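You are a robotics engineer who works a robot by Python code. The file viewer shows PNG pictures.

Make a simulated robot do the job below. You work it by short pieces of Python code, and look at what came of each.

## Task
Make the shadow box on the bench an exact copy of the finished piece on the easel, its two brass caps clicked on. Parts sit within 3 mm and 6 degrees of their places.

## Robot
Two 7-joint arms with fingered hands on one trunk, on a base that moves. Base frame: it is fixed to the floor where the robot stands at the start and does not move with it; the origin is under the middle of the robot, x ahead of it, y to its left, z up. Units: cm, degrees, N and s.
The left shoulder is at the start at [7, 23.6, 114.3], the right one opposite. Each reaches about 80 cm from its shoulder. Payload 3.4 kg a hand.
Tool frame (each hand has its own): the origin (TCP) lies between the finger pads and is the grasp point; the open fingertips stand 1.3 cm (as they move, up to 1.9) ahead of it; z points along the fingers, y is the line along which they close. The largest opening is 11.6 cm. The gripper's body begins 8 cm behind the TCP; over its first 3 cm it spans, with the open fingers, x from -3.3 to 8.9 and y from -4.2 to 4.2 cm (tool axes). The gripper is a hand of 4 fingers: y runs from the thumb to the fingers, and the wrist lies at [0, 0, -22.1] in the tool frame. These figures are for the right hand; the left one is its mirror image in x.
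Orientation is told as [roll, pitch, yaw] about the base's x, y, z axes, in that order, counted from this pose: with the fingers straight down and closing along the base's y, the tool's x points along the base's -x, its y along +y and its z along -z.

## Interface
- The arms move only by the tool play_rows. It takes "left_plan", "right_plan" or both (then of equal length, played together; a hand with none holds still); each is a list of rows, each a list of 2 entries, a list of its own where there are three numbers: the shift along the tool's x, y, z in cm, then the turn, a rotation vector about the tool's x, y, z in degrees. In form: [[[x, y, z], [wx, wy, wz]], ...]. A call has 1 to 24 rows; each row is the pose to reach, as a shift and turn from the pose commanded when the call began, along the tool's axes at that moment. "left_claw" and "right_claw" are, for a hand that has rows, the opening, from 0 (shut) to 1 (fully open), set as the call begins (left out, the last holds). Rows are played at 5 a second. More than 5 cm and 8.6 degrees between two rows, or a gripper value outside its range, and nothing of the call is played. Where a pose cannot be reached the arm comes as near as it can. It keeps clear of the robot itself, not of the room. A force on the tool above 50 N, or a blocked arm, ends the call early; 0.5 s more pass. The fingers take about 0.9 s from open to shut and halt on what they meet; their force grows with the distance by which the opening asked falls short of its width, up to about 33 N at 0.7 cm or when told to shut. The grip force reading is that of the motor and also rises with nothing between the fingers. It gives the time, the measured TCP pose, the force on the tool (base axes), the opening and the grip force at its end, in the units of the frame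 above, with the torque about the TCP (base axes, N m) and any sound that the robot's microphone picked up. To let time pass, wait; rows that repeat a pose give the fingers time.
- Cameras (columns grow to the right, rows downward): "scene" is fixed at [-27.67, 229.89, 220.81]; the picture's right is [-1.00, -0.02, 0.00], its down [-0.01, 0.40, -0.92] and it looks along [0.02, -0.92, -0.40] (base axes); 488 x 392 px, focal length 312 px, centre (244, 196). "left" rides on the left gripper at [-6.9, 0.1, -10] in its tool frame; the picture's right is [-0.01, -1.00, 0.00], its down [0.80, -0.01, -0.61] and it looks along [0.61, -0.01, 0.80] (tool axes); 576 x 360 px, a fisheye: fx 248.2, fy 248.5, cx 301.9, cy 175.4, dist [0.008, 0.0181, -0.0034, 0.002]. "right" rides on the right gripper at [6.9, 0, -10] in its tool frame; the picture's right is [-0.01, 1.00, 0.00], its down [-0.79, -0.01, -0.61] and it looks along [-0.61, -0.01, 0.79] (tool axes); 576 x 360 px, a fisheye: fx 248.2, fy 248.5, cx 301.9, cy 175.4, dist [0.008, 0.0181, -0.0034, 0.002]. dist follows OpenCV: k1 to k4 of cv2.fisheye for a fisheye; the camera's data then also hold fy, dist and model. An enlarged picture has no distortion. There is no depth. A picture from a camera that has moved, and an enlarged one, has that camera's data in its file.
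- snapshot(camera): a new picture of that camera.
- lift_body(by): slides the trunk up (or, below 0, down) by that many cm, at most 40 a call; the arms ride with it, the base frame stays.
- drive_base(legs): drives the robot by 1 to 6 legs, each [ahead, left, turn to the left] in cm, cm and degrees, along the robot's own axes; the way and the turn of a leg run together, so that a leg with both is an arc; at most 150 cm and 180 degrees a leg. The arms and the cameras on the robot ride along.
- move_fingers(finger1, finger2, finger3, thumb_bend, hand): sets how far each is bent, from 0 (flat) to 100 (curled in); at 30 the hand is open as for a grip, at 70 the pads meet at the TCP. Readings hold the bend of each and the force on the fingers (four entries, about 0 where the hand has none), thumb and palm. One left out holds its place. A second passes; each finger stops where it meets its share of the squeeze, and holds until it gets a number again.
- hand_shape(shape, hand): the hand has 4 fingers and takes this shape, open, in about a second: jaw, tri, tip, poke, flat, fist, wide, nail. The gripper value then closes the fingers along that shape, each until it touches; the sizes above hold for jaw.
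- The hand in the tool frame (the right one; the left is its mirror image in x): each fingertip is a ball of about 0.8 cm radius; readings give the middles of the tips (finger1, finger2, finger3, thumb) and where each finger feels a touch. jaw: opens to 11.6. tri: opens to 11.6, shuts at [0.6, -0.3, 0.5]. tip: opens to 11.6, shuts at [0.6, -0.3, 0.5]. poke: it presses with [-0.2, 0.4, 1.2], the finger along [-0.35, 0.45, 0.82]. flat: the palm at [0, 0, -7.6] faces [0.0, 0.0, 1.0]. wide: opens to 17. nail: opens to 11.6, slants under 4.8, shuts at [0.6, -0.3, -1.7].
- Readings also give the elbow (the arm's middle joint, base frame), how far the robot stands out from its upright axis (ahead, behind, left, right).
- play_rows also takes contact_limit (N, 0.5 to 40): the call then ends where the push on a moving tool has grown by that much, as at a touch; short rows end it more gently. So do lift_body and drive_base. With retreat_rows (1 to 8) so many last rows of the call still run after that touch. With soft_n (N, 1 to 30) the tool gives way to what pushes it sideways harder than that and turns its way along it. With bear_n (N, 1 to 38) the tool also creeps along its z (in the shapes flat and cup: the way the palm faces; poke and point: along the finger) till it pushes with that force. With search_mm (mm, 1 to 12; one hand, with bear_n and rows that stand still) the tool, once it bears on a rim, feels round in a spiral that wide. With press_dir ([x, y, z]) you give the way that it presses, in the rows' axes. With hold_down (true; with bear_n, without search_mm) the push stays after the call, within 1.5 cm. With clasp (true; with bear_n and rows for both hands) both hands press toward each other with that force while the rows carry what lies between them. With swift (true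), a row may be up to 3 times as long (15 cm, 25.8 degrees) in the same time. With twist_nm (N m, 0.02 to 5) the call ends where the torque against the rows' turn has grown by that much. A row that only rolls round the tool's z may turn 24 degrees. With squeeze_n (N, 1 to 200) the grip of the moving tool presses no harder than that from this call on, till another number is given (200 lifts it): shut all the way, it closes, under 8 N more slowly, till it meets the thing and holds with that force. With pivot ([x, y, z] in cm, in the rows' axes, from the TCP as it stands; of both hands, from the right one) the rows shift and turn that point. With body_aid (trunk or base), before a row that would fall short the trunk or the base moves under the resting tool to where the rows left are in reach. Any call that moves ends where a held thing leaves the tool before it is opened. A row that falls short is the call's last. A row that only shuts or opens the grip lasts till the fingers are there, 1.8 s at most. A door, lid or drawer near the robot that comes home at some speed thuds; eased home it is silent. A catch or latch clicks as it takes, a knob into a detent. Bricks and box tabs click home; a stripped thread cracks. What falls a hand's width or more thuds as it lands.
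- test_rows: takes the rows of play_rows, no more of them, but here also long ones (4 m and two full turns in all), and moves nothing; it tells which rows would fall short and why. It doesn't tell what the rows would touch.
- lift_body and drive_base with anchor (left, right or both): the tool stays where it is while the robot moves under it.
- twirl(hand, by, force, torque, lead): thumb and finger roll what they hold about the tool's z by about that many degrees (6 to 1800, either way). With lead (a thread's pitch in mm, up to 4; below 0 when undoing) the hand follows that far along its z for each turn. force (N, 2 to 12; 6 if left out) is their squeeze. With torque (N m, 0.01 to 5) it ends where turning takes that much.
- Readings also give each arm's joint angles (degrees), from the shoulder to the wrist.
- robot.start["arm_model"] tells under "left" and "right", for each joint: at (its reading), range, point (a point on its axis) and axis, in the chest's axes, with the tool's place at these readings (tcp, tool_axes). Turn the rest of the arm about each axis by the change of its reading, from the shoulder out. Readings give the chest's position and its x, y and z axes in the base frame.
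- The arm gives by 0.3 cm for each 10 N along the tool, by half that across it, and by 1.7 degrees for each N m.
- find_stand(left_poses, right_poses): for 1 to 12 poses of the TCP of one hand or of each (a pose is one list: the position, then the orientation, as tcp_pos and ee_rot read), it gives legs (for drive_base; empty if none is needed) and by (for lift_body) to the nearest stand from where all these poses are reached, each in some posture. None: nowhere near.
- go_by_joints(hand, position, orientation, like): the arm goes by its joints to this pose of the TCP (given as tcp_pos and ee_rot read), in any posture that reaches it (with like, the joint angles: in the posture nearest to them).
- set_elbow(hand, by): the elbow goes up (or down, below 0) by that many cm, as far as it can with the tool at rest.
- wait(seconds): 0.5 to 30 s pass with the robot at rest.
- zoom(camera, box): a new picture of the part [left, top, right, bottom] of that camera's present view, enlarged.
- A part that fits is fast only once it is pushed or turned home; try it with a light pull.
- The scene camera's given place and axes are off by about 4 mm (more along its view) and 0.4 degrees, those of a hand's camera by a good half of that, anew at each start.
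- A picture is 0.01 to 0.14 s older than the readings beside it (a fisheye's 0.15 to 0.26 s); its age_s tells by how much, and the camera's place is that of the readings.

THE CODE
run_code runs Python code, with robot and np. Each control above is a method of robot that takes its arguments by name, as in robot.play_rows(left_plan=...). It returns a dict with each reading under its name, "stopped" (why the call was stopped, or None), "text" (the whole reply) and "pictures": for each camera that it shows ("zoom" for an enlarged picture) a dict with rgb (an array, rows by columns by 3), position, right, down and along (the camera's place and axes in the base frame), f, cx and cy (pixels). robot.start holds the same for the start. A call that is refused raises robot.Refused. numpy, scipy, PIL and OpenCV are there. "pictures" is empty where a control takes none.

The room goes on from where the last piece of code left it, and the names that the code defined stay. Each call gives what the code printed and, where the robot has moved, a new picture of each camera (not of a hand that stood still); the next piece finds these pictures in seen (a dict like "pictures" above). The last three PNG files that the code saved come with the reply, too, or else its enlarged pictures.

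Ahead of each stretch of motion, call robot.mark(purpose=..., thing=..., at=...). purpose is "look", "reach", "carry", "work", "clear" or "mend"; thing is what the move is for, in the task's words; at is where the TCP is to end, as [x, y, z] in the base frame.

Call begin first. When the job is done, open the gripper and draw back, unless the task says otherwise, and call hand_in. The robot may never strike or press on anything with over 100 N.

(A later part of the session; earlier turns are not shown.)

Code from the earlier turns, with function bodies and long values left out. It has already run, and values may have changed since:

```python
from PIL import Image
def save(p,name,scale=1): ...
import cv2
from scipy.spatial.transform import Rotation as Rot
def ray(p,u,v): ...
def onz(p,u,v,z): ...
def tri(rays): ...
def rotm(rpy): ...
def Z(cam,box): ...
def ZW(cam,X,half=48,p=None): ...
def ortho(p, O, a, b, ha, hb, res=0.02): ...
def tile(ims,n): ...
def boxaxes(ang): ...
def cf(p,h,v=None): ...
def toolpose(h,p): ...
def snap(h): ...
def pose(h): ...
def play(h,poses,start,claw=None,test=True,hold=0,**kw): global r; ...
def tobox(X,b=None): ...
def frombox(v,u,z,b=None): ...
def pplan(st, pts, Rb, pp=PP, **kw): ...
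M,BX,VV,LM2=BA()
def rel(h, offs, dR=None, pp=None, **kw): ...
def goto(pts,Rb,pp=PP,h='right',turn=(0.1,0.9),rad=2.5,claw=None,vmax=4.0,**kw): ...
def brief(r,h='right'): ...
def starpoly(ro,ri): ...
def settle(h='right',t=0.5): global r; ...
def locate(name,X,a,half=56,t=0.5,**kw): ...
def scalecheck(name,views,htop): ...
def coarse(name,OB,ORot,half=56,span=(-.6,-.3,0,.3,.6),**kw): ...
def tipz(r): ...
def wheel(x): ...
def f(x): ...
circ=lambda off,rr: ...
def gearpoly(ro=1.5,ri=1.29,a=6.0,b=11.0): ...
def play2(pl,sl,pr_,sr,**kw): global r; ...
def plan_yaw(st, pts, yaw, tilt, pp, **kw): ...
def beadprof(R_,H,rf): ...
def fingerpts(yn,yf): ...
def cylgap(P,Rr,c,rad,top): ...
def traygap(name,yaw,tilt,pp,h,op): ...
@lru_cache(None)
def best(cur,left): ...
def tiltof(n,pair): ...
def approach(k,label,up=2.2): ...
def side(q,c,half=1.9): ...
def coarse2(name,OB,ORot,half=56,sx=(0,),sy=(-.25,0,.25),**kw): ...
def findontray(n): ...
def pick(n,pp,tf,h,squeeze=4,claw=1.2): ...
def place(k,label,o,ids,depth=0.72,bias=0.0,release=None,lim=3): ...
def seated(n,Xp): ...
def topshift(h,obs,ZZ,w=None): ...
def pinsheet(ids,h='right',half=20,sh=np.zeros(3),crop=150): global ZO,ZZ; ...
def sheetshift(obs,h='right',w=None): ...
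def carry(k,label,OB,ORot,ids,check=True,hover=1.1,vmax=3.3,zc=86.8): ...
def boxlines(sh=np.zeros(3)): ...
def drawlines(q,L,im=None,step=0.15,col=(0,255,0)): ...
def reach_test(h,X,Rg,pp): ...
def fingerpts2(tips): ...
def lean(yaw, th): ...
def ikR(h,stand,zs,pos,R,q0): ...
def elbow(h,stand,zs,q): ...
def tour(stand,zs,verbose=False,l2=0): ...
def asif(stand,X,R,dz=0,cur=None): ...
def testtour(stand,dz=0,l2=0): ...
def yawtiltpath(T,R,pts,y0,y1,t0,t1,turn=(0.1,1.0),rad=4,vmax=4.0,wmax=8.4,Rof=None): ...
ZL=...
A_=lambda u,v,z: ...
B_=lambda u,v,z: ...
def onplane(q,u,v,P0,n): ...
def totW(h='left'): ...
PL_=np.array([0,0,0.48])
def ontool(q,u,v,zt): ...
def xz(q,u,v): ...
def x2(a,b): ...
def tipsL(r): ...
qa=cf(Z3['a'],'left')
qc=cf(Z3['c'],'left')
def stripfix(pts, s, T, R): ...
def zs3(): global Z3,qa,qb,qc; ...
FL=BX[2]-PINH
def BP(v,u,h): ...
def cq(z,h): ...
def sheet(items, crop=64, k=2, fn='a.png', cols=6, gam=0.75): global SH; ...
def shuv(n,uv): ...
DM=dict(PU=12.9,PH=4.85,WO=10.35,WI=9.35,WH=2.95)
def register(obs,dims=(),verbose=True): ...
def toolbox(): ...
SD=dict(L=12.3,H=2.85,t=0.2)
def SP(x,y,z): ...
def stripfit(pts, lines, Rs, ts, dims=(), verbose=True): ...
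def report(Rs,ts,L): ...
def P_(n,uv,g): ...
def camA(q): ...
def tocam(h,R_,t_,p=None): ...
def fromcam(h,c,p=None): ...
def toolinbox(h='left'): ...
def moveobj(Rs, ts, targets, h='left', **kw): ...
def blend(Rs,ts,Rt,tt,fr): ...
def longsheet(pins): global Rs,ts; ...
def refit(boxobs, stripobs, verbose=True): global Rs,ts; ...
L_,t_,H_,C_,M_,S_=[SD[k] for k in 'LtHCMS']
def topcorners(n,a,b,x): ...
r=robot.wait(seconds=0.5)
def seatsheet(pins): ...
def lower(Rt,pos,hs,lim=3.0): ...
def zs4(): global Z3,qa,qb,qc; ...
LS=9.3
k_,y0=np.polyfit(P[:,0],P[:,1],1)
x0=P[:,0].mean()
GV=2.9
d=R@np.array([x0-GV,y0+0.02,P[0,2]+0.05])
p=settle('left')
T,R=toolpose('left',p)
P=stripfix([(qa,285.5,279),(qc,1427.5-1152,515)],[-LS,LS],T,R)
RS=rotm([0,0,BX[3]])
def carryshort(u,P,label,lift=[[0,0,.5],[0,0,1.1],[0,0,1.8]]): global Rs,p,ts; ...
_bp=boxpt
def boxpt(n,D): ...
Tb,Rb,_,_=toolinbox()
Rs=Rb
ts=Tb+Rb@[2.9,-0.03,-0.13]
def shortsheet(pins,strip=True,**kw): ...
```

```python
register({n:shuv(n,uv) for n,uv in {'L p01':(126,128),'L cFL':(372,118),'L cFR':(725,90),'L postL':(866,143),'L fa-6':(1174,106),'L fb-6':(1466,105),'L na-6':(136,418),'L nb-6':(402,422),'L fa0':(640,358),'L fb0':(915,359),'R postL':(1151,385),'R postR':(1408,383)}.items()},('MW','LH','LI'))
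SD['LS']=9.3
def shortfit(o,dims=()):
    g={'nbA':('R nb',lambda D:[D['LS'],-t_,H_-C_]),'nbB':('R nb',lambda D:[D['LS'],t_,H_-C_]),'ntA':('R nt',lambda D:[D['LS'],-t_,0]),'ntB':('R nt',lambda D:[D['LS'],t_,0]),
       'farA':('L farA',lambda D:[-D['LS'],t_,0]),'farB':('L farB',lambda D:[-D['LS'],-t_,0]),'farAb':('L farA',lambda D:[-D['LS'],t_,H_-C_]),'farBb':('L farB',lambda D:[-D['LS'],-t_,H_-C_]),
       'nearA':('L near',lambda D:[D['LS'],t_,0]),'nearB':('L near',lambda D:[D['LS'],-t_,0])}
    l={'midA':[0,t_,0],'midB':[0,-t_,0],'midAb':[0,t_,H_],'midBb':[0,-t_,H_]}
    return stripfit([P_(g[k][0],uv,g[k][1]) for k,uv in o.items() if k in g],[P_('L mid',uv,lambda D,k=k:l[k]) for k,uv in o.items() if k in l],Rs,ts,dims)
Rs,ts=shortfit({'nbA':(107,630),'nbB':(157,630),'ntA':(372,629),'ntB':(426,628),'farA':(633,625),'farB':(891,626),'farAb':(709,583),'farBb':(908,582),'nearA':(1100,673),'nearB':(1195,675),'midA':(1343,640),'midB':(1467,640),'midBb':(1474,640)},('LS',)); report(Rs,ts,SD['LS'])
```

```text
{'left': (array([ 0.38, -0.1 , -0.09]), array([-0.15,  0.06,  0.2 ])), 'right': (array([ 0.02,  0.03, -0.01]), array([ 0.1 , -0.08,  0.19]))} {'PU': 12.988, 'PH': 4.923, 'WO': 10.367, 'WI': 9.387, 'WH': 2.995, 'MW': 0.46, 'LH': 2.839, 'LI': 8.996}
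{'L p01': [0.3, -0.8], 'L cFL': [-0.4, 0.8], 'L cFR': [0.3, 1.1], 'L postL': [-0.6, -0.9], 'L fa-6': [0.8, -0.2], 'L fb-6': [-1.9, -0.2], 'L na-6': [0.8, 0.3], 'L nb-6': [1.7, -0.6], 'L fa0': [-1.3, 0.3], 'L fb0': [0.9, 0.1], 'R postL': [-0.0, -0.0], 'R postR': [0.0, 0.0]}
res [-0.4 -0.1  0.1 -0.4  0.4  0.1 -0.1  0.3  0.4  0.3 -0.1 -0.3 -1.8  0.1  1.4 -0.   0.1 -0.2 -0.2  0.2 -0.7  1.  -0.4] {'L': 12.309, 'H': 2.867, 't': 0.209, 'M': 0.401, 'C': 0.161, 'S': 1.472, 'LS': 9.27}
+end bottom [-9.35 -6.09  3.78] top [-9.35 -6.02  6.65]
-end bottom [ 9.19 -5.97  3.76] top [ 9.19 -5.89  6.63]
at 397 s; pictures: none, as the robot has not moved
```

```python
LS=9.28; SC_=tocam('left',Rs,ts)
def putshort(u,hend=0.45):
    global Rs,ts
    moveobj(Rs,ts,blend(Rs,ts,RS,BP(0,u,3.2+H_),[(.7,.4),(1,1)]),contact_limit=3); brief(r,'left')
    if r['stopped']: return
    T,R=pose('left')
    play('left',[(T-[0,0,dz],R) for dz in np.linspace(0,3.2-hend,8)[1:]],(T,R),contact_limit=5,soft_n=2); brief(r,'left'); settle('left')
    F=np.array(r['left_mean force']); up,lf=boxaxes(BX[3]); print('F v,u,z',np.round([F@up,F@lf,F[2]],2),r['left_torque']); tipsL(r)
    Rs,ts=fromcam('left',SC_); report(Rs,ts,LS); zs4(); Image.open('a.png').save('b.png'); pr_=snap('right')
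    save(tile([ZW('right',BP(v_,u,2),28,pr_)['rgb'][::-1,::-1] for v_ in (-6,5)],2),'a.png')
putshort(-6)
```

```text
t 397.7 ok  F [0.5, -0.4, 0.2] w 0.01 tips [-1.87, 0.66, 0.44] [-1.89, -0.65, 0.46] bend [70.0, 70.0, 70.0, 70.0] ff [9.7, 8.9, 8.9, 0.1, 9.7] q7 -21.1
t 399.6 ok  F [1.2, 0.1, -0.3] w 0.01 tips [-1.87, 0.66, 0.44] [-1.89, -0.65, 0.46] bend [70.0, 70.0, 70.0, 70.0] ff [9.8, 9.0, 9.0, 0.0, 9.7] q7 -22.0
F v,u,z [-0.02 -0.05 -0.16] [-0.01, 0.02, -0.02]
   tips [[-1.87, 0.66, 0.44], [1.86, 0.73, 0.38], [1.92, -0.69, 0.33], [-1.89, -0.65, 0.46]] ff [9.8, 9.0, 9.0, 0.0, 9.8] F [0.1, 0.6, 1.1]
+end bottom [-9.23 -6.    0.21] top [-9.22 -5.98  3.07]
-end bottom [ 9.33 -6.07  0.2 ] top [ 9.33 -6.06  3.07]
at 400 s; pictures: scene, left, b.png, a.png
```

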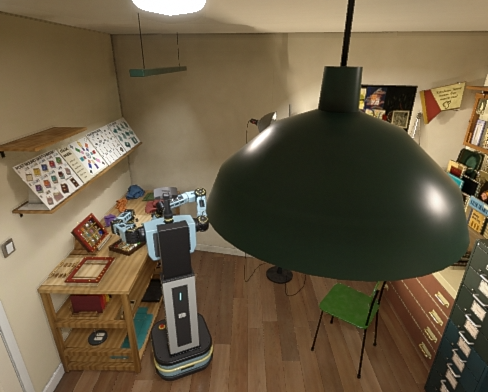

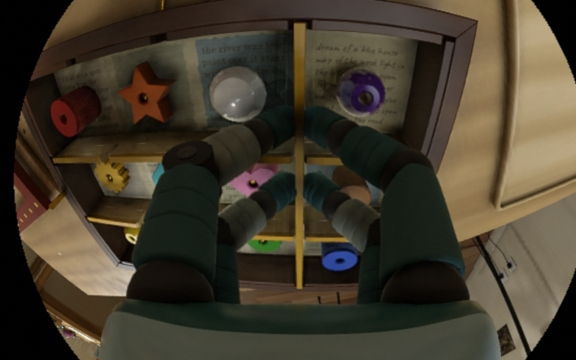

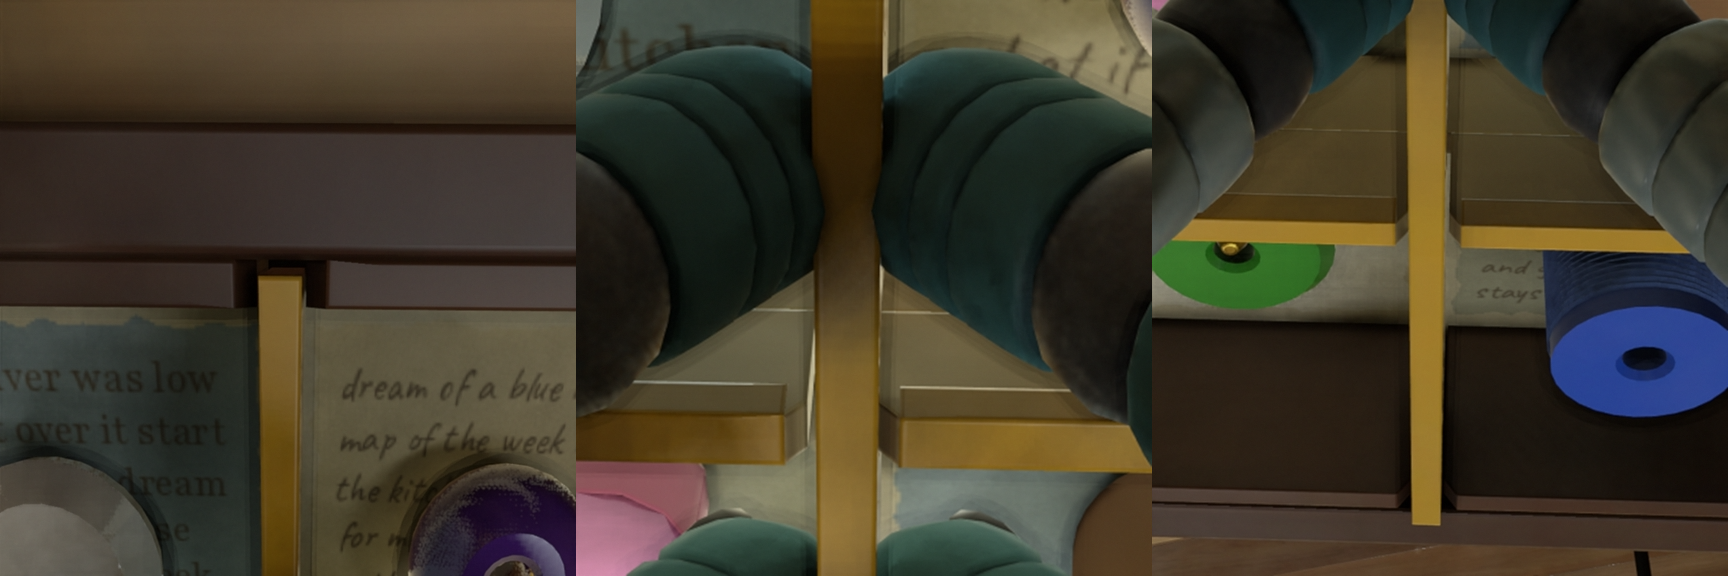

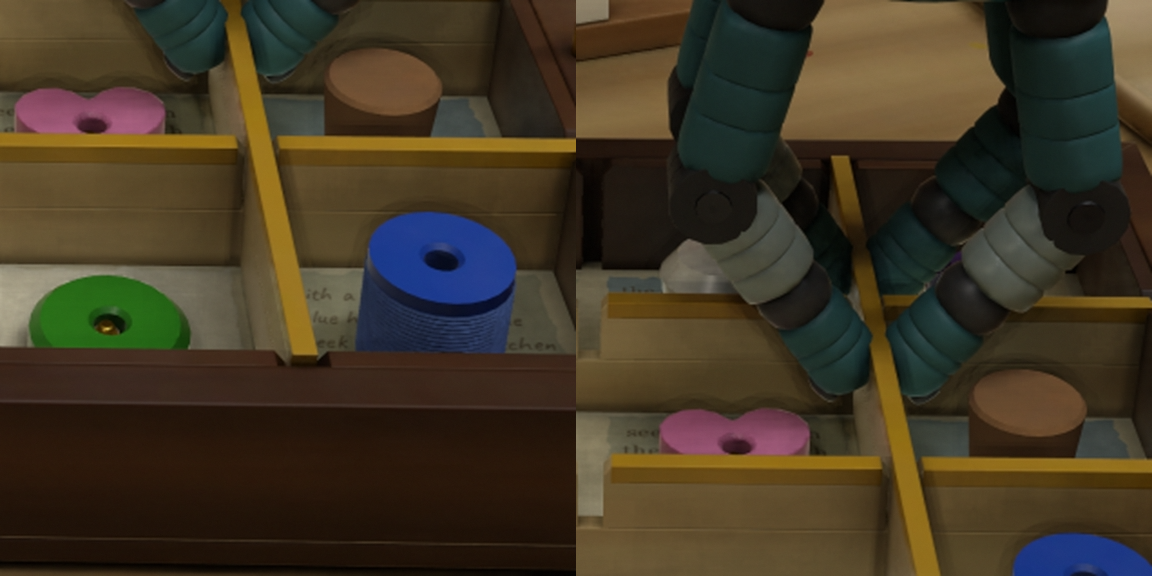

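```python
robot.mark(purpose='clear',thing='first short divider',at=[float(x) for x in pose('left')[0]])
rel('left',[[0,0,0]]*2,claw=0.75/11.6,squeeze_n=10); brief(r,'left'); p=settle('left'); tipsL(r); zs4(); Image.open('a.png').save('b.png')
pr_=snap('right'); Tb,Rb,_,_=toolinbox(); print(tobox(Tb)-[0,0,FL])
ims=[]
for xx in (1.9,):
    q=cq(ZW('right',Tb+Rb@[xx,0,-7],62,pr_),'right'); im=ortho(q,Tb+Rb@[xx,0,-7],Rb[:,1],Rb[:,2],8,9.5,res=0.02)
    for g in range(-8,9):
        cv2.line(im,(int((g+8)/0.02),0),(int((g+8)/0.02),im.shape[0]),(0,255,255) if g==0 else (90,90,90),1)
    for g in range(-16,3):
        y_=int((g+16.5)/0.02); cv2.line(im,(0,y_),(im.shape[1],y_),(0,255,255) if g==0 else (90,90,90),1); cv2.putText(im,str(g),(2,y_-2),0,0.4,(255,255,255),1)
    ims.append(im)
save(tile(ims,1),'a.png'); print(r['left_fingertips'])
```

```text
t 401.3 ok  F [0.1, -0.4, -0.8] w 0.72 tips [-1.88, 1.19, 0.45] [-1.87, -1.16, 0.49] bend [67.0, 68.0, 68.0, 68.0] ff [0.0, 0.1, 0.1, 0.0, 0.1] q7 -22.0
   tips [[-1.89, 1.23, 0.39], [1.94, 1.19, 0.41], [1.89, -1.2, 0.38], [-1.87, -1.16, 0.49]] ff [0.0, 0.1, 0.0, 0.1, 0.1] F [0.1, 0.4, 0.7]
[ 2.91 -6.    2.91]
[[-1.89, 1.23, 0.39], [1.94, 1.19, 0.41], [1.89, -1.2, 0.38], [-1.87, -1.16, 0.49]]
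at 402 s; pictures: scene, left, b.png, a.png
```

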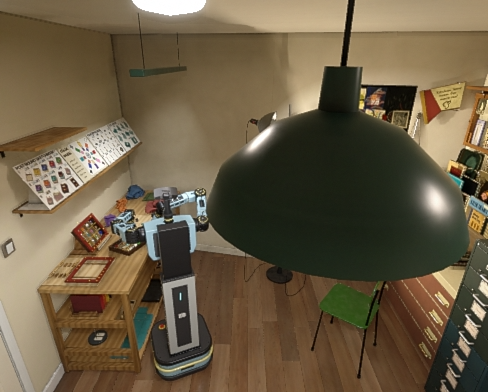

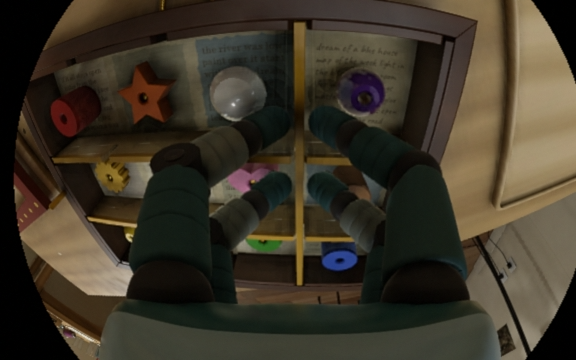

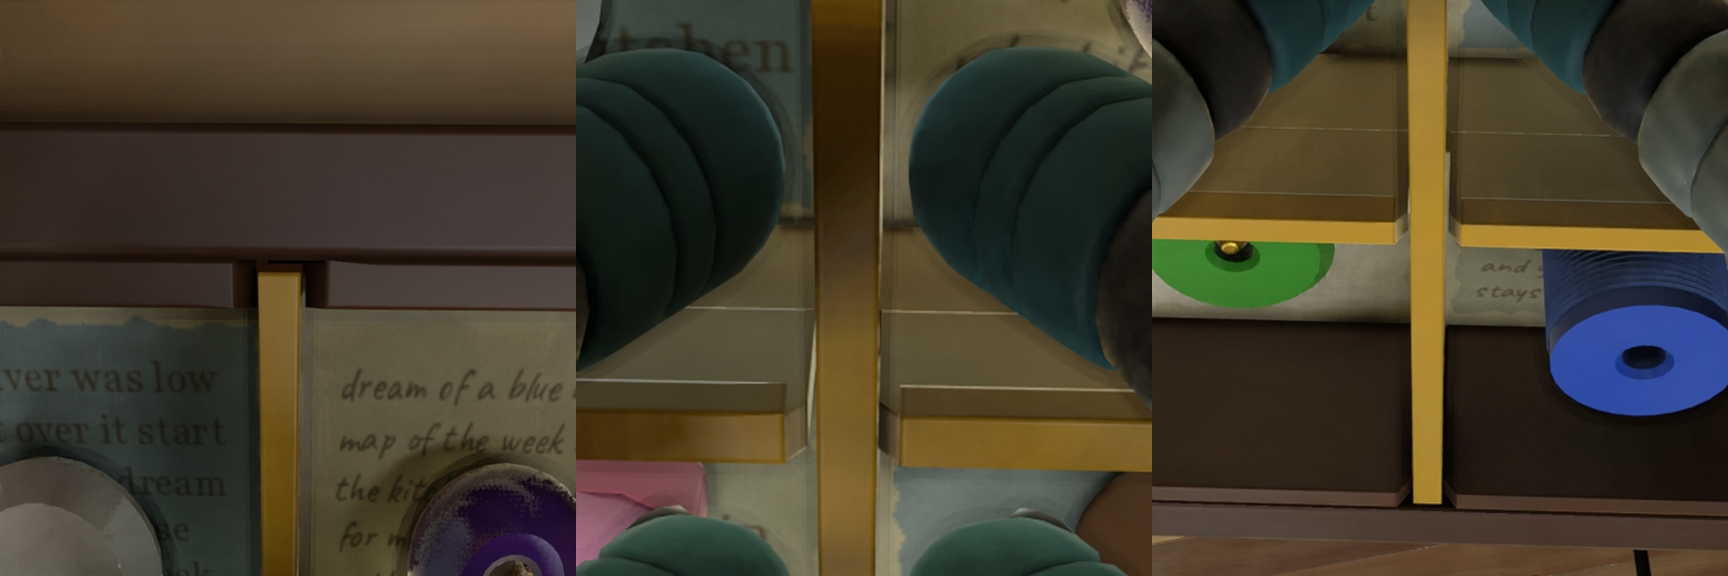

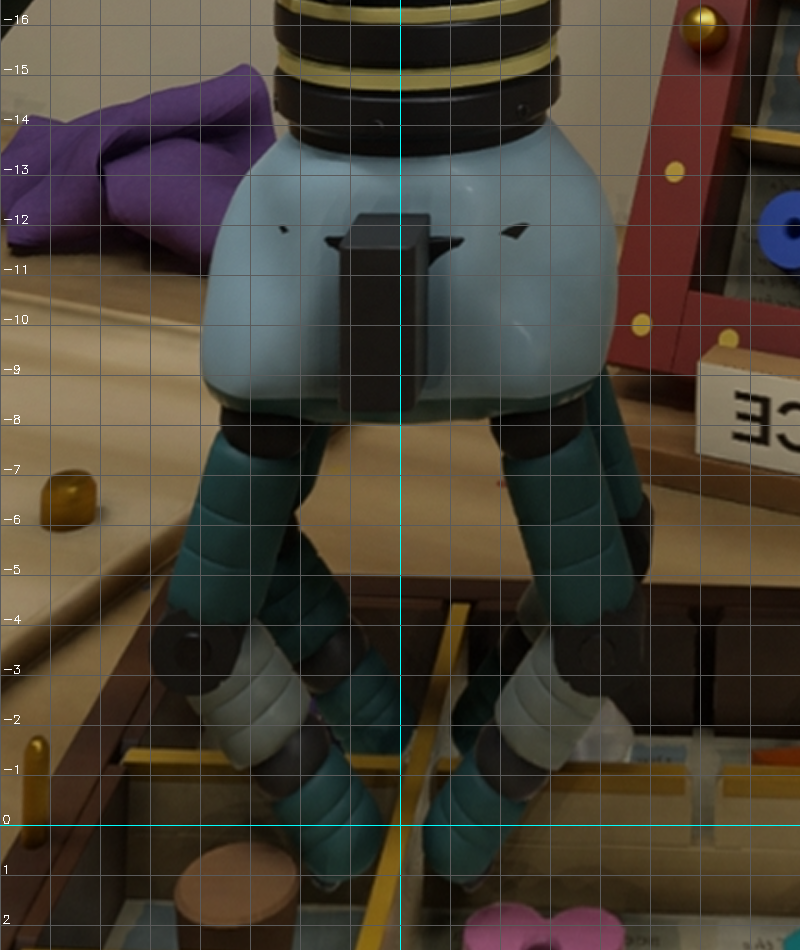

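```python
G=np.array([95.5,42.75,83.3]); Rg=lean(-90.1,0)
robot.mark(purpose='reach',thing='second short divider',at=[float(x) for x in G-Rg@PL_])
T,R=pose('left'); P0_=T+R@PL_
st=(T,R); ps=pplan(st,[P0_+[0,0,5.8],[76,36,89.5],G+[0,0,5.2],G+[0,0,2.2]],Rg,pp=PL_,turn=(0.1,0.8),rad=3.5)
play('left',ps[:3],st); play('left',ps[3:],ps[2],claw=1.15/11.6,squeeze_n=10); brief(r,'left'); p=settle('left'); PL3=p; zs4()
Z5={'a':Z('left',[305,0,405,100]),'b':Z('left',[440,10,560,110])}; save(tile([Z5[k]['rgb'] for k in 'ab'],2),'b.png')
```

```text
t 406.4 ok  F [-0.2, 0.1, 0.6] w 1.21 tips [-1.92, 1.48, 0.47] [-1.89, -1.38, 0.52] bend [66.0, 66.0, 66.0, 66.0] ff [0.0, 0.1, 0.0, 0.0, 0.0] q7 -136.4
at 407 s; pictures: scene, left, a.png, b.png
```

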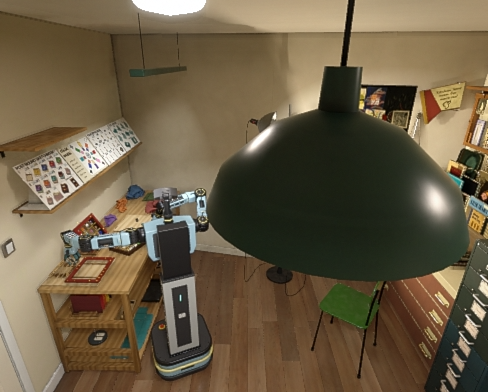

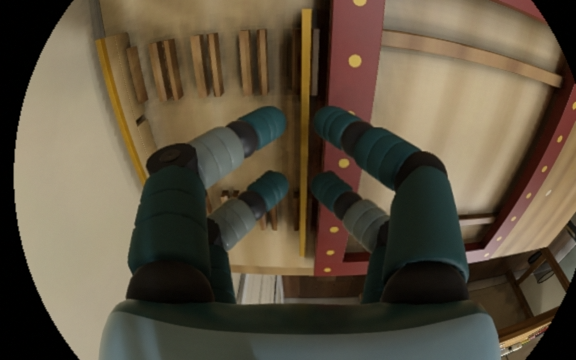

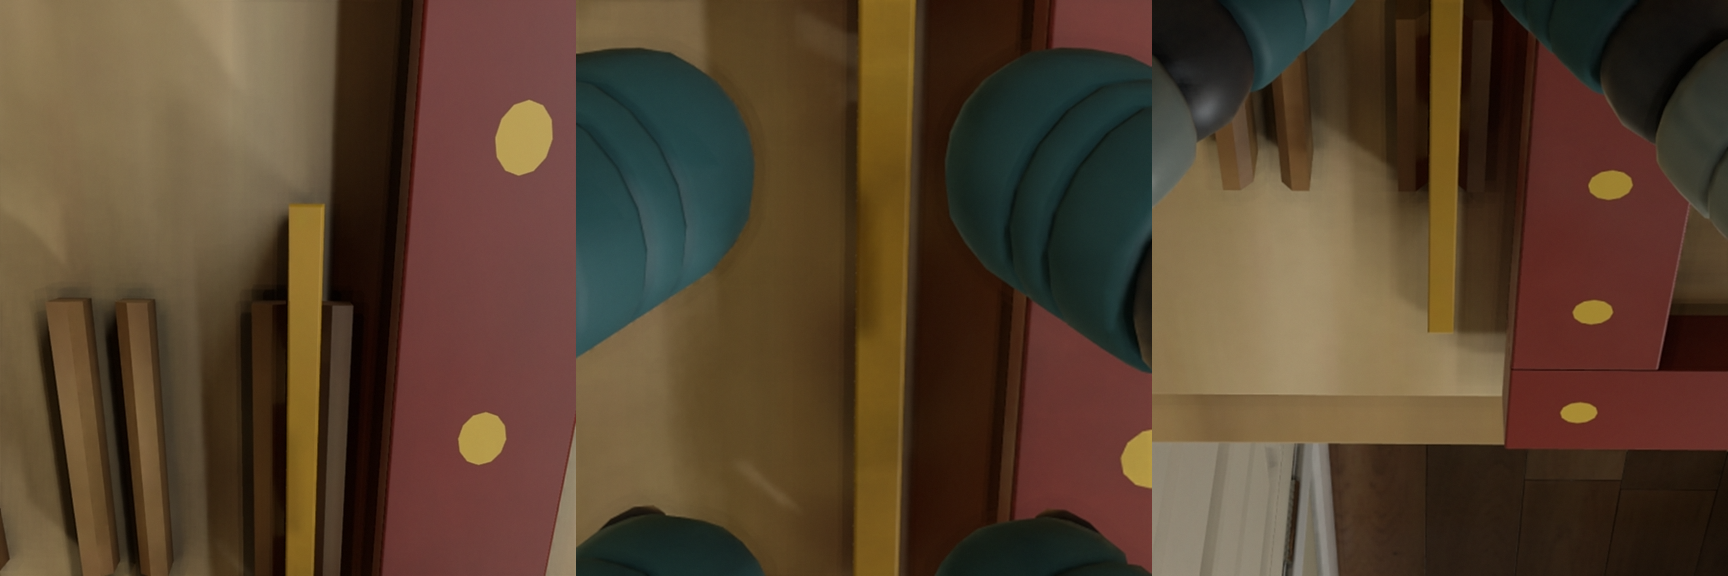

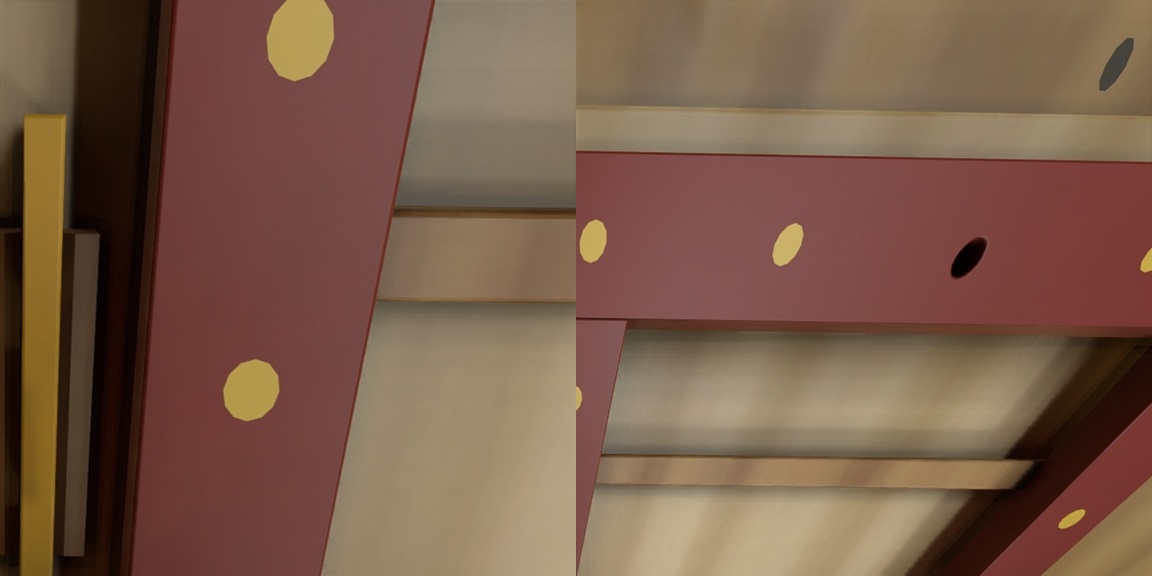

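```python
T,R=toolpose('left',p); P=stripfix([(qa,307,205),(qc,1441-1152,332)],[-LS,LS],T,R); PW=[T+R@x for x in P]; print(P,PW)
qa1=cf(ZL['a'],'left'); qb1=cf(ZL['b'],'left'); qc1=cf(ZL['c'],'left')
e0=tri([ray(qa1,712/1.5,591/1.5),ray(qa,307,205)]); print('S1 end by stereo',e0)
for a_,b_ in (((191,297),(524,137)),((199,392),(482,438))): print(tri([ray(qc1,*a_),ray(qa,*b_)]))
d1=tri([ray(qc1,191,297),ray(qa,524,137)])[0]; zf=d1[2]+(PW[0][2]-e0[0][2]); print('frame top',zf)
print('edge',onz(qa,427,2,zf),onz(qa,385,570,zf),onz(qc,1507-1152,447,zf),'dots',onz(qa,524,137,zf),onz(qa,482,438,zf),onz(qc,1610-1152,185,zf),onz(qc,1593-1152,312,zf),onz(qc,1579-1152,412,zf))
```

```text
[[-6.99 -0.32  2.6 ]
 [11.57 -0.25  2.6 ]] [array([95.45, 36.09, 83.71]), array([95.46, 54.65, 83.73])]
S1 end by stereo (array([95.6 , 35.87, 83.53]), [0.27, 0.27])
(array([92.94, 35.18, 82.72]), [0.255, 0.255])
(array([92.94, 38.49, 82.88]), [0.243, 0.243])
frame top 82.89838572134272
edge [94.13 34.27 82.9 ] [94.09 40.63 82.9 ] [94.13 59.63 82.9 ] dots [92.83 35.41 82.9 ] [92.84 38.71 82.9 ] [92.85 51.95 82.9 ] [92.84 55.27 82.9 ] [92.84 58.39 82.9 ]
at 407 s; pictures: none, as the robot has not moved
```

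```python
k_,y0=np.polyfit(P[:,0],P[:,1],1); mid_=(PW[0]+PW[1])/2; dirW=(PW[1]-PW[0])/np.linalg.norm(PW[1]-PW[0]); yw=np.degrees(np.arctan2(-dirW[1],-dirW[0])); print(mid_,yw)
GV=2.6; C0=mid_-dirW*GV; Rg=lean(yw,-8); PC_=np.array([0,-0.04,0.52])
way=[((0.15,1.35),0.45),((0.15,0.7),0.85),((0.19,0.2),1),((0.26,-0.16),1),((0.30,-0.47),1)]
rv=Rot.from_matrix(Rg@R.T).as_rotvec(); ps=[]
for (dx,dz),w_ in way:
    Rn=Rot.from_rotvec(rv*w_).as_matrix()@R; ps.append((C0+[dx,0,dz]-Rn@PC_,Rn))
play('left',ps,(T,R),claw=0.7/11.6,squeeze_n=10,contact_limit=3); brief(r,'left'); p=settle('left'); tipsL(r); print(r.get('left_touch'),r['left_mean force']); zs4()
```

```text
[95.46 45.37 83.72] -90.02971966673078
t 408.9 STOP stopped in row 5 (left hand): the force on the tool changed by as much as was asked; the c F [1.2, -0.4, -0.2] w 0.72 tips [-1.93, 1.18, 0.49] [-1.86, -1.16, 0.43] bend [67.0, 68.0, 68.0, 67.0] ff [0.0, 0.0, 0.2, 0.0, 0.7] q7 -145.2
   tips [[-1.93, 1.18, 0.49], [1.86, 1.06, 0.44], [1.89, -1.0, 0.47], [-1.86, -1.16, 0.43]] ff [0.0, 0.0, 0.1, 0.0, 0.7] F [0.9, -0.7, 0.5]
[None, None, None, [-1.35, -1.33, 1.31]] [0.79, 0.37, 0.46]
at 409 s; pictures: scene, left, a.png
```

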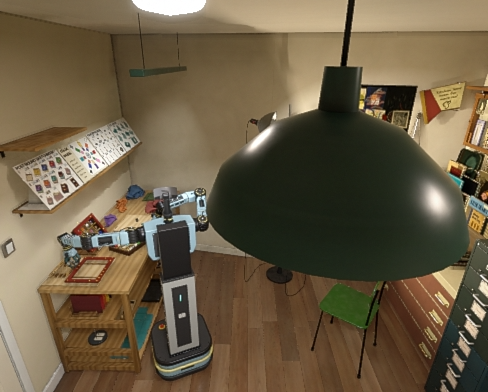

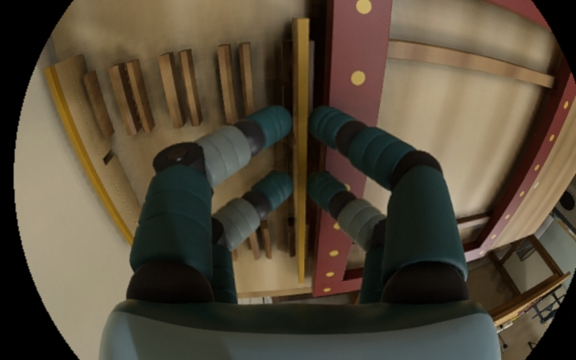

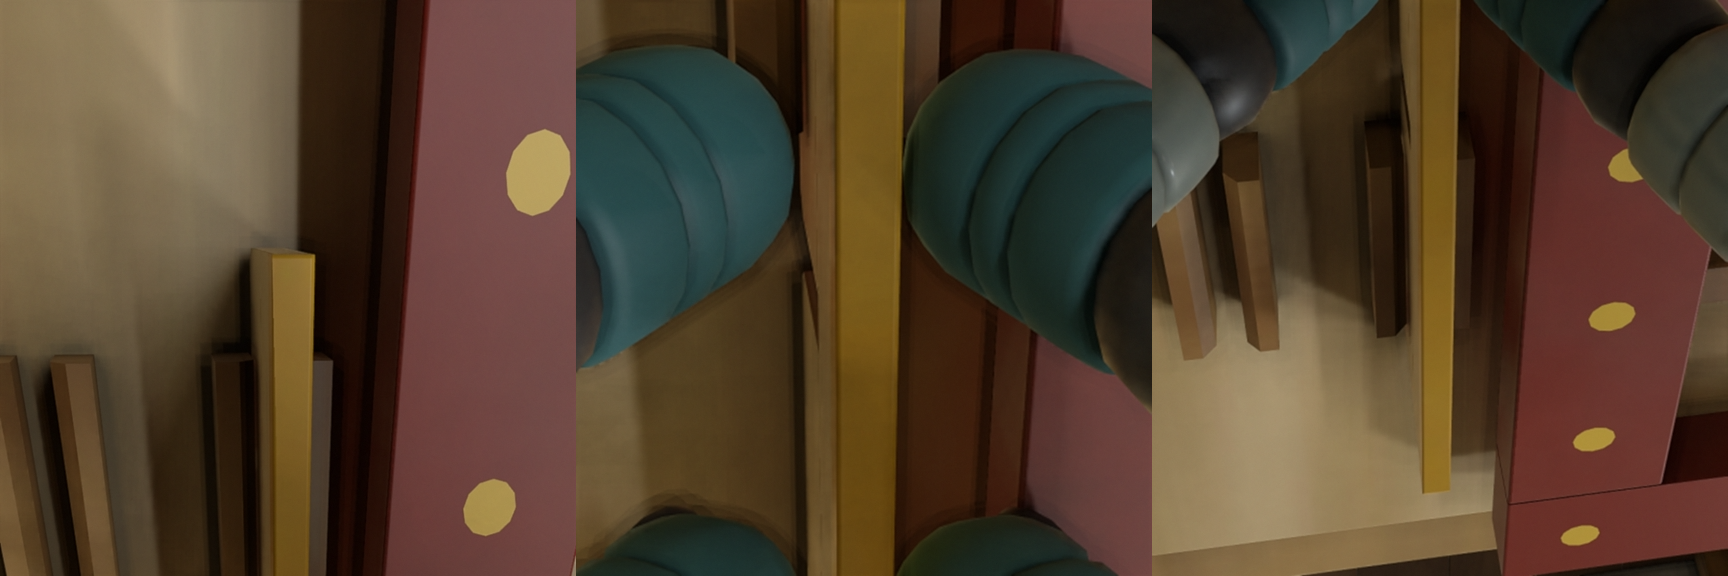

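```python
T,R=toolpose('left',p); P=stripfix([(qa,293.5,254),(qc,1435.5-1152,492)],[-LS,LS],T,R); print(P,[T+R@x for x in P])
print('frame edge',onz(qa,430,2,(T+R@P[0])[2]-0.82),onz(qa,389,570,(T+R@P[0])[2]-0.82),'touch',T+R@np.array(r['left_touch'][3]))
```

```text
[[-6.59 -0.16  0.12]
 [11.97 -0.17  0.12]] [array([95.62, 36.01, 83.79]), array([95.67, 54.57, 83.85])]
frame edge [94.23 34.14 82.97] [94.2  39.4  82.97] touch [94.31 41.25 82.79]
at 409 s; pictures: none, as the robot has not moved
```

```python
rel('left',[[0,0,0]]*2,claw=0.0,squeeze_n=8); brief(r,'left'); p=settle('left'); tipsL(r); print(r.get('left_touch'),r['left_mean force']); zs4()
```

```text
t 410.6 ok  F [-0.3, 0.3, 0.5] w 0.02 tips [-1.96, 0.73, 0.47] [-1.94, -0.74, 0.45] bend [70.0, 70.0, 70.0, 70.0] ff [8.0, 7.0, 7.0, 0.0, 7.2] q7 -145.2
   tips [[-1.96, 0.73, 0.47], [1.86, 0.81, 0.43], [1.93, -0.82, 0.35], [-1.94, -0.74, 0.45]] ff [7.7, 6.9, 7.0, 0.1, 7.2] F [-0.5, -0.8, 0.4]
[[-1.97, 0.13, 0.53], [1.92, 0.19, 0.52], [1.87, -0.26, 0.42], [-1.9, -0.19, 0.4]] [0.46, -0.04, -0.09]
at 411 s; pictures: scene, left, a.png
```

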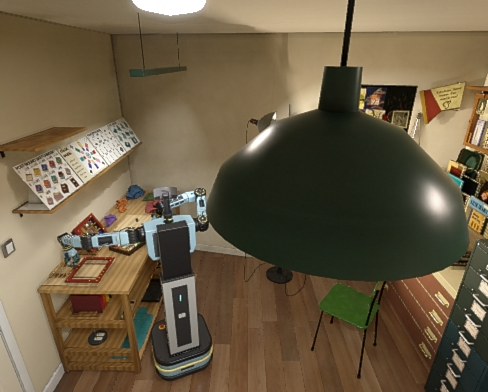

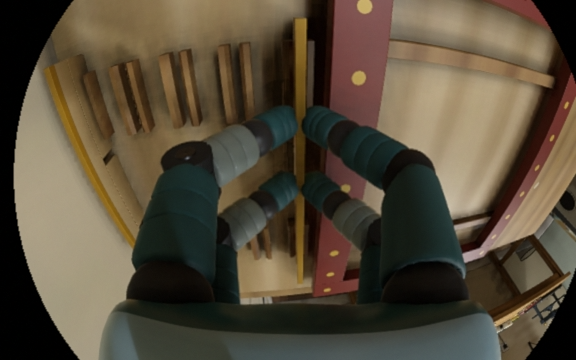

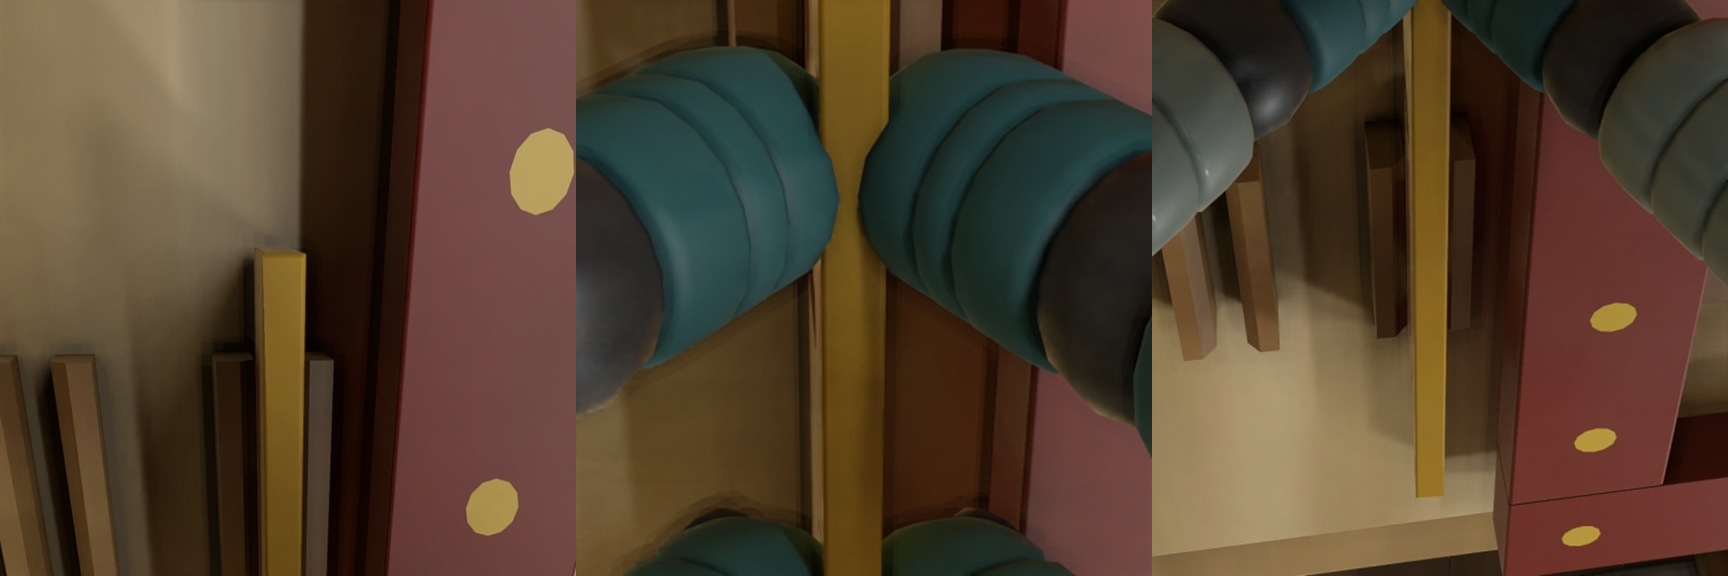

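```python
P=stripfix([(qa,283.5,253),(qc,1430-1152,496)],[-LS,LS],*toolpose('left',p)); print(P)
carryshort(0,P,'second short divider',lift=[[.04,0,.5],[.09,0,1.1],[.15,0,1.8]])
ts=ts+Rs@[0,-0.08,0]
shortsheet(['p01','cFL','cFR','postL','postR','fa0','fb0','na0','nb0','p03'])
```

```text
[[-6.6  -0.06  0.05]
 [11.96 -0.09  0.05]]
t 412.3 ok  F [-0.2, -0.2, -0.2] w 0.01 tips [-1.87, 0.66, 0.54] [-1.94, -0.74, 0.45] bend [70.0, 70.0, 70.0, 70.0] ff [7.7, 7.0, 7.0, 0.0, 7.6] q7 -144.6
   tips [[-1.87, 0.66, 0.54], [1.86, 0.81, 0.43], [1.93, -0.82, 0.35], [-1.94, -0.74, 0.45]] ff [7.7, 7.0, 7.0, 0.0, 7.6] F [-0.2, -0.2, -0.2]
t 416.3 ok  F [-0.7, -0.5, -0.3] w 0.01 tips [-1.87, 0.66, 0.54] [-1.94, -0.74, 0.45] bend [70.0, 70.0, 70.0, 70.0] ff [7.5, 6.9, 7.0, 0.0, 7.6] q7 -16.2
   tips [[-1.87, 0.66, 0.54], [1.86, 0.81, 0.43], [1.93, -0.82, 0.35], [-1.94, -0.74, 0.45]] ff [7.6, 6.9, 7.0, 0.0, 7.6] F [-0.3, -0.6, -0.2]
L p01 [129. 129.]; L cFL [384. 127.]; L cFR [640. 127.]; L postL [896. 129.]; L postR [1151.  127.]; L fa0 [1407.  129.]; L fb0 [129. 383.]; L na0 [385. 384.]; L nb0 [640. 383.]; L p03 [895. 384.]; R postL [1152.  383.]; R postR [1408.  385.]; R nb [127. 640.]; R nt [383. 639.]; L farA [641. 640.]; L farB [895. 640.]; L near [1151.  640.]; L mid [1407.  641.];
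at 417 s; pictures: scene, left, b.png, a.png
```

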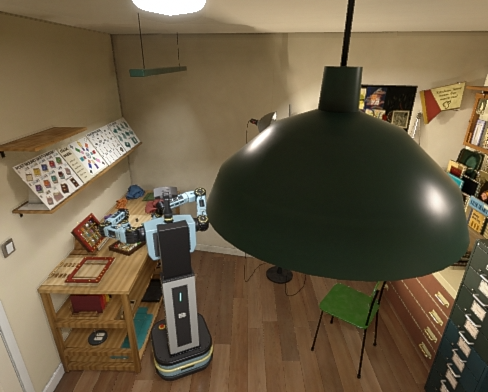

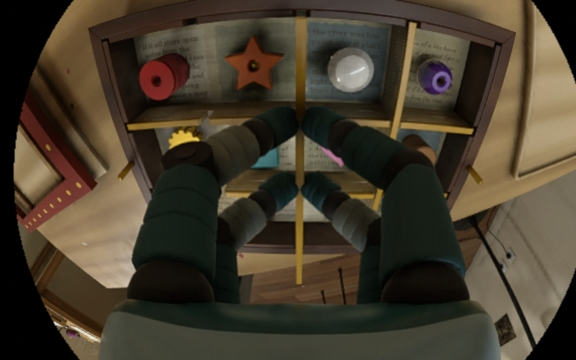

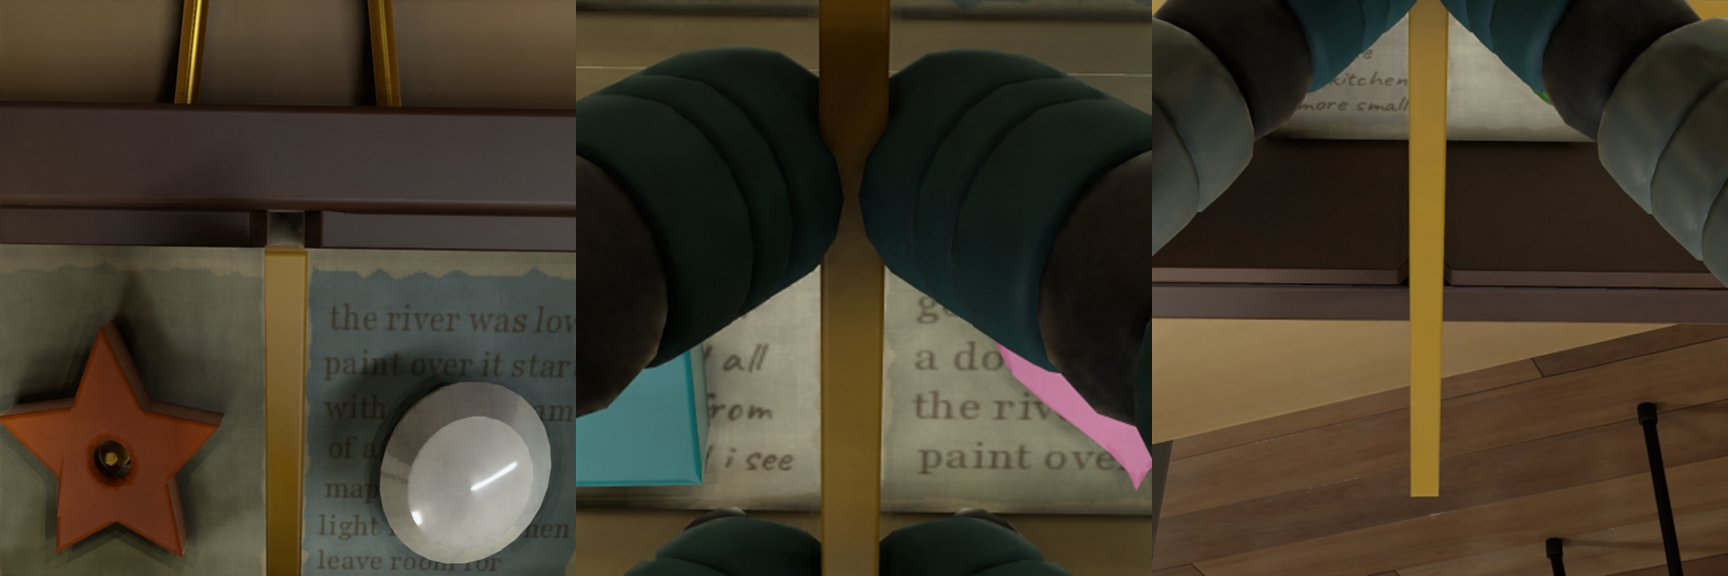

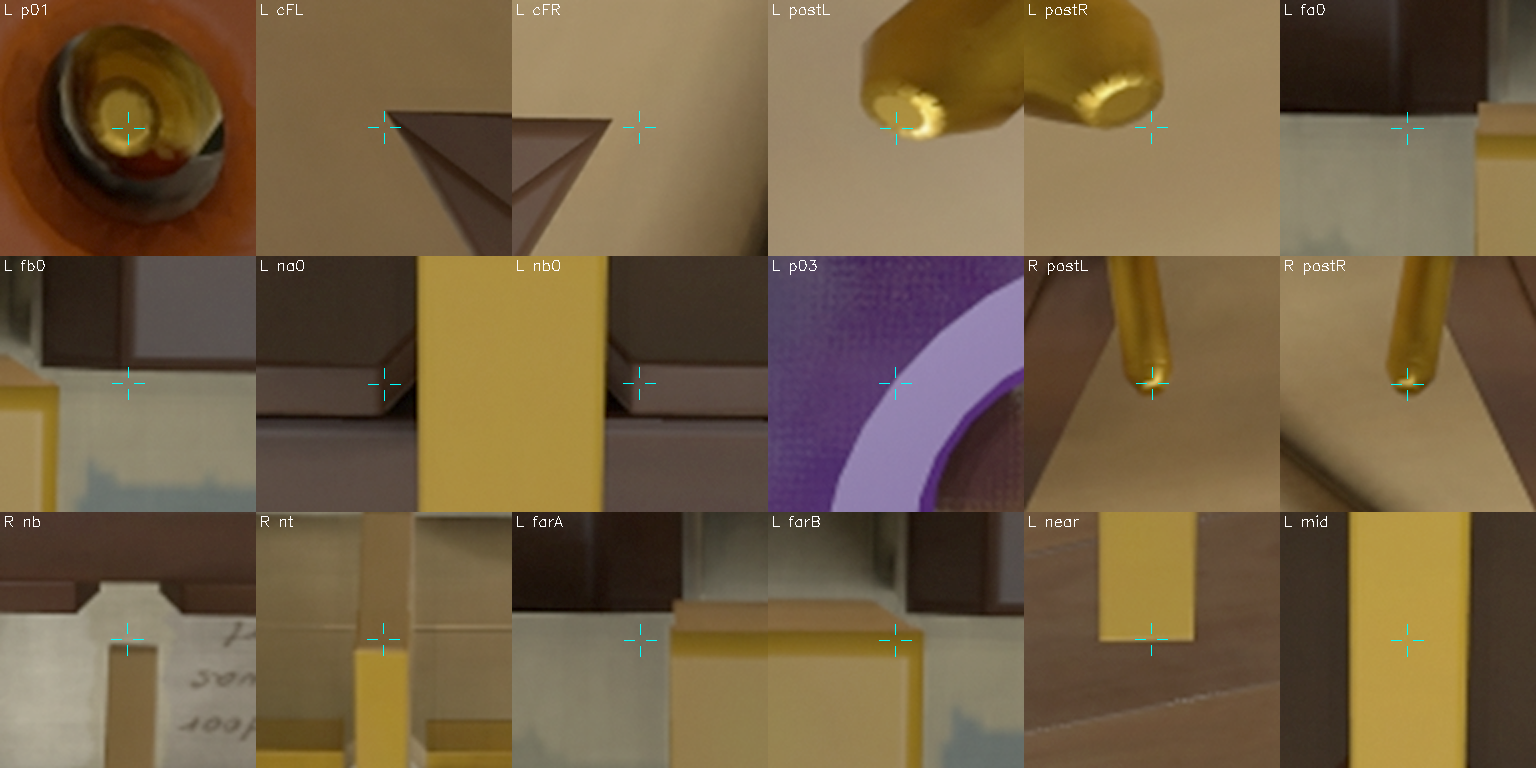

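```python
register({n:shuv(n,uv) for n,uv in {'L p01':(123,121),'L cFL':(386,111),'L cFR':(613,120),'L postL':(897,111),'L postR':(1122,104),'L fa0':(1398,113),'L fb0':(123,367),'L na0':(379,367),'L nb0':(632,369),'R postL':(1151,385),'R postR':(1407,384)}.items()})
SD['LS']=LS
Rs,ts=shortfit({'nbA':(109,652),'nbB':(157,652),'ntA':(355,650),'ntB':(408,650),'farA':(670,629),'farB':(924,630),'farAb':(675,601),'farBb':(873,601),'nearA':(1100,639),'nearB':(1194,640),'midA':(1349,640),'midB':(1468,640)}); report(Rs,ts,LS); SC_=tocam('left',Rs,ts)
e_=tobox(ts+Rs@[0,0,H_])-[0,0,FL]
if np.abs(e_[:2]).max()<0.4: putshort(0,hend=0.5)
```

```text
{'left': (array([ 0.37,  0.03, -0.05]), array([-0.16,  0.13,  0.15])), 'right': (array([ 0.02,  0.04, -0.06]), array([ 0.1 , -0.09,  0.17]))} {'PU': 12.988, 'PH': 4.923, 'WO': 10.367, 'WI': 9.387, 'WH': 2.995, 'MW': 0.46, 'LH': 2.839, 'LI': 8.996}
{'L p01': [0.1, -2.1], 'L cFL': [-0.3, 1.6], 'L cFR': [-0.0, 1.2], 'L postL': [-0.7, -0.0], 'L postR': [1.1, -0.1], 'L fa0': [0.6, 0.2], 'L fb0': [-0.7, 0.4], 'L na0': [-0.3, -0.0], 'L nb0': [0.2, -0.9], 'R postL': [-0.0, -0.1], 'R postR': [0.0, 0.0]}
res [-0.8 -1.3  0.5 -0.5  0.1 -0.5 -0.1  0.3  0.  -0.1  0.  -0.2 -1.4 -0.2  1.3 -0.1 -0.   1.1 -0.2  0.3 -0.4  0.3] {'L': 12.309, 'H': 2.867, 't': 0.209, 'M': 0.401, 'C': 0.161, 'S': 1.472, 'LS': 9.28}
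+end bottom [-9.53  0.02  3.64] top [-9.53 -0.05  6.5 ]
-end bottom [9.03 0.04 3.67] top [ 9.03 -0.04  6.53]
t 417.7 ok  F [0.3, 0.0, -0.1] w 0.01 tips [-1.87, 0.66, 0.54] [-1.94, -0.74, 0.45] bend [70.0, 70.0, 70.0, 70.0] ff [7.6, 6.8, 7.0, 0.0, 7.6] q7 -16.7
t 419.5 ok  F [-0.2, 0.1, -0.4] w 0.01 tips [-1.87, 0.66, 0.54] [-1.94, -0.74, 0.45] bend [70.0, 70.0, 70.0, 70.0] ff [7.7, 7.0, 7.1, 0.1, 7.5] q7 -17.2
F v,u,z [ 0.28 -0.35  0.02] [-0.01, 0.01, 0.01]
   tips [[-1.87, 0.66, 0.54], [1.86, 0.81, 0.43], [1.93, -0.82, 0.35], [-1.94, -0.74, 0.45]] ff [7.7, 7.0, 7.1, 0.0, 7.6] F [-0.9, -0.1, 0.4]
+end bottom [-9.28 -0.07  0.64] top [-9.29 -0.07  3.51]
-end bottom [ 9.28 -0.08  0.68] top [ 9.27 -0.08  3.55]
at 420 s; pictures: scene, left, b.png, a.png
```

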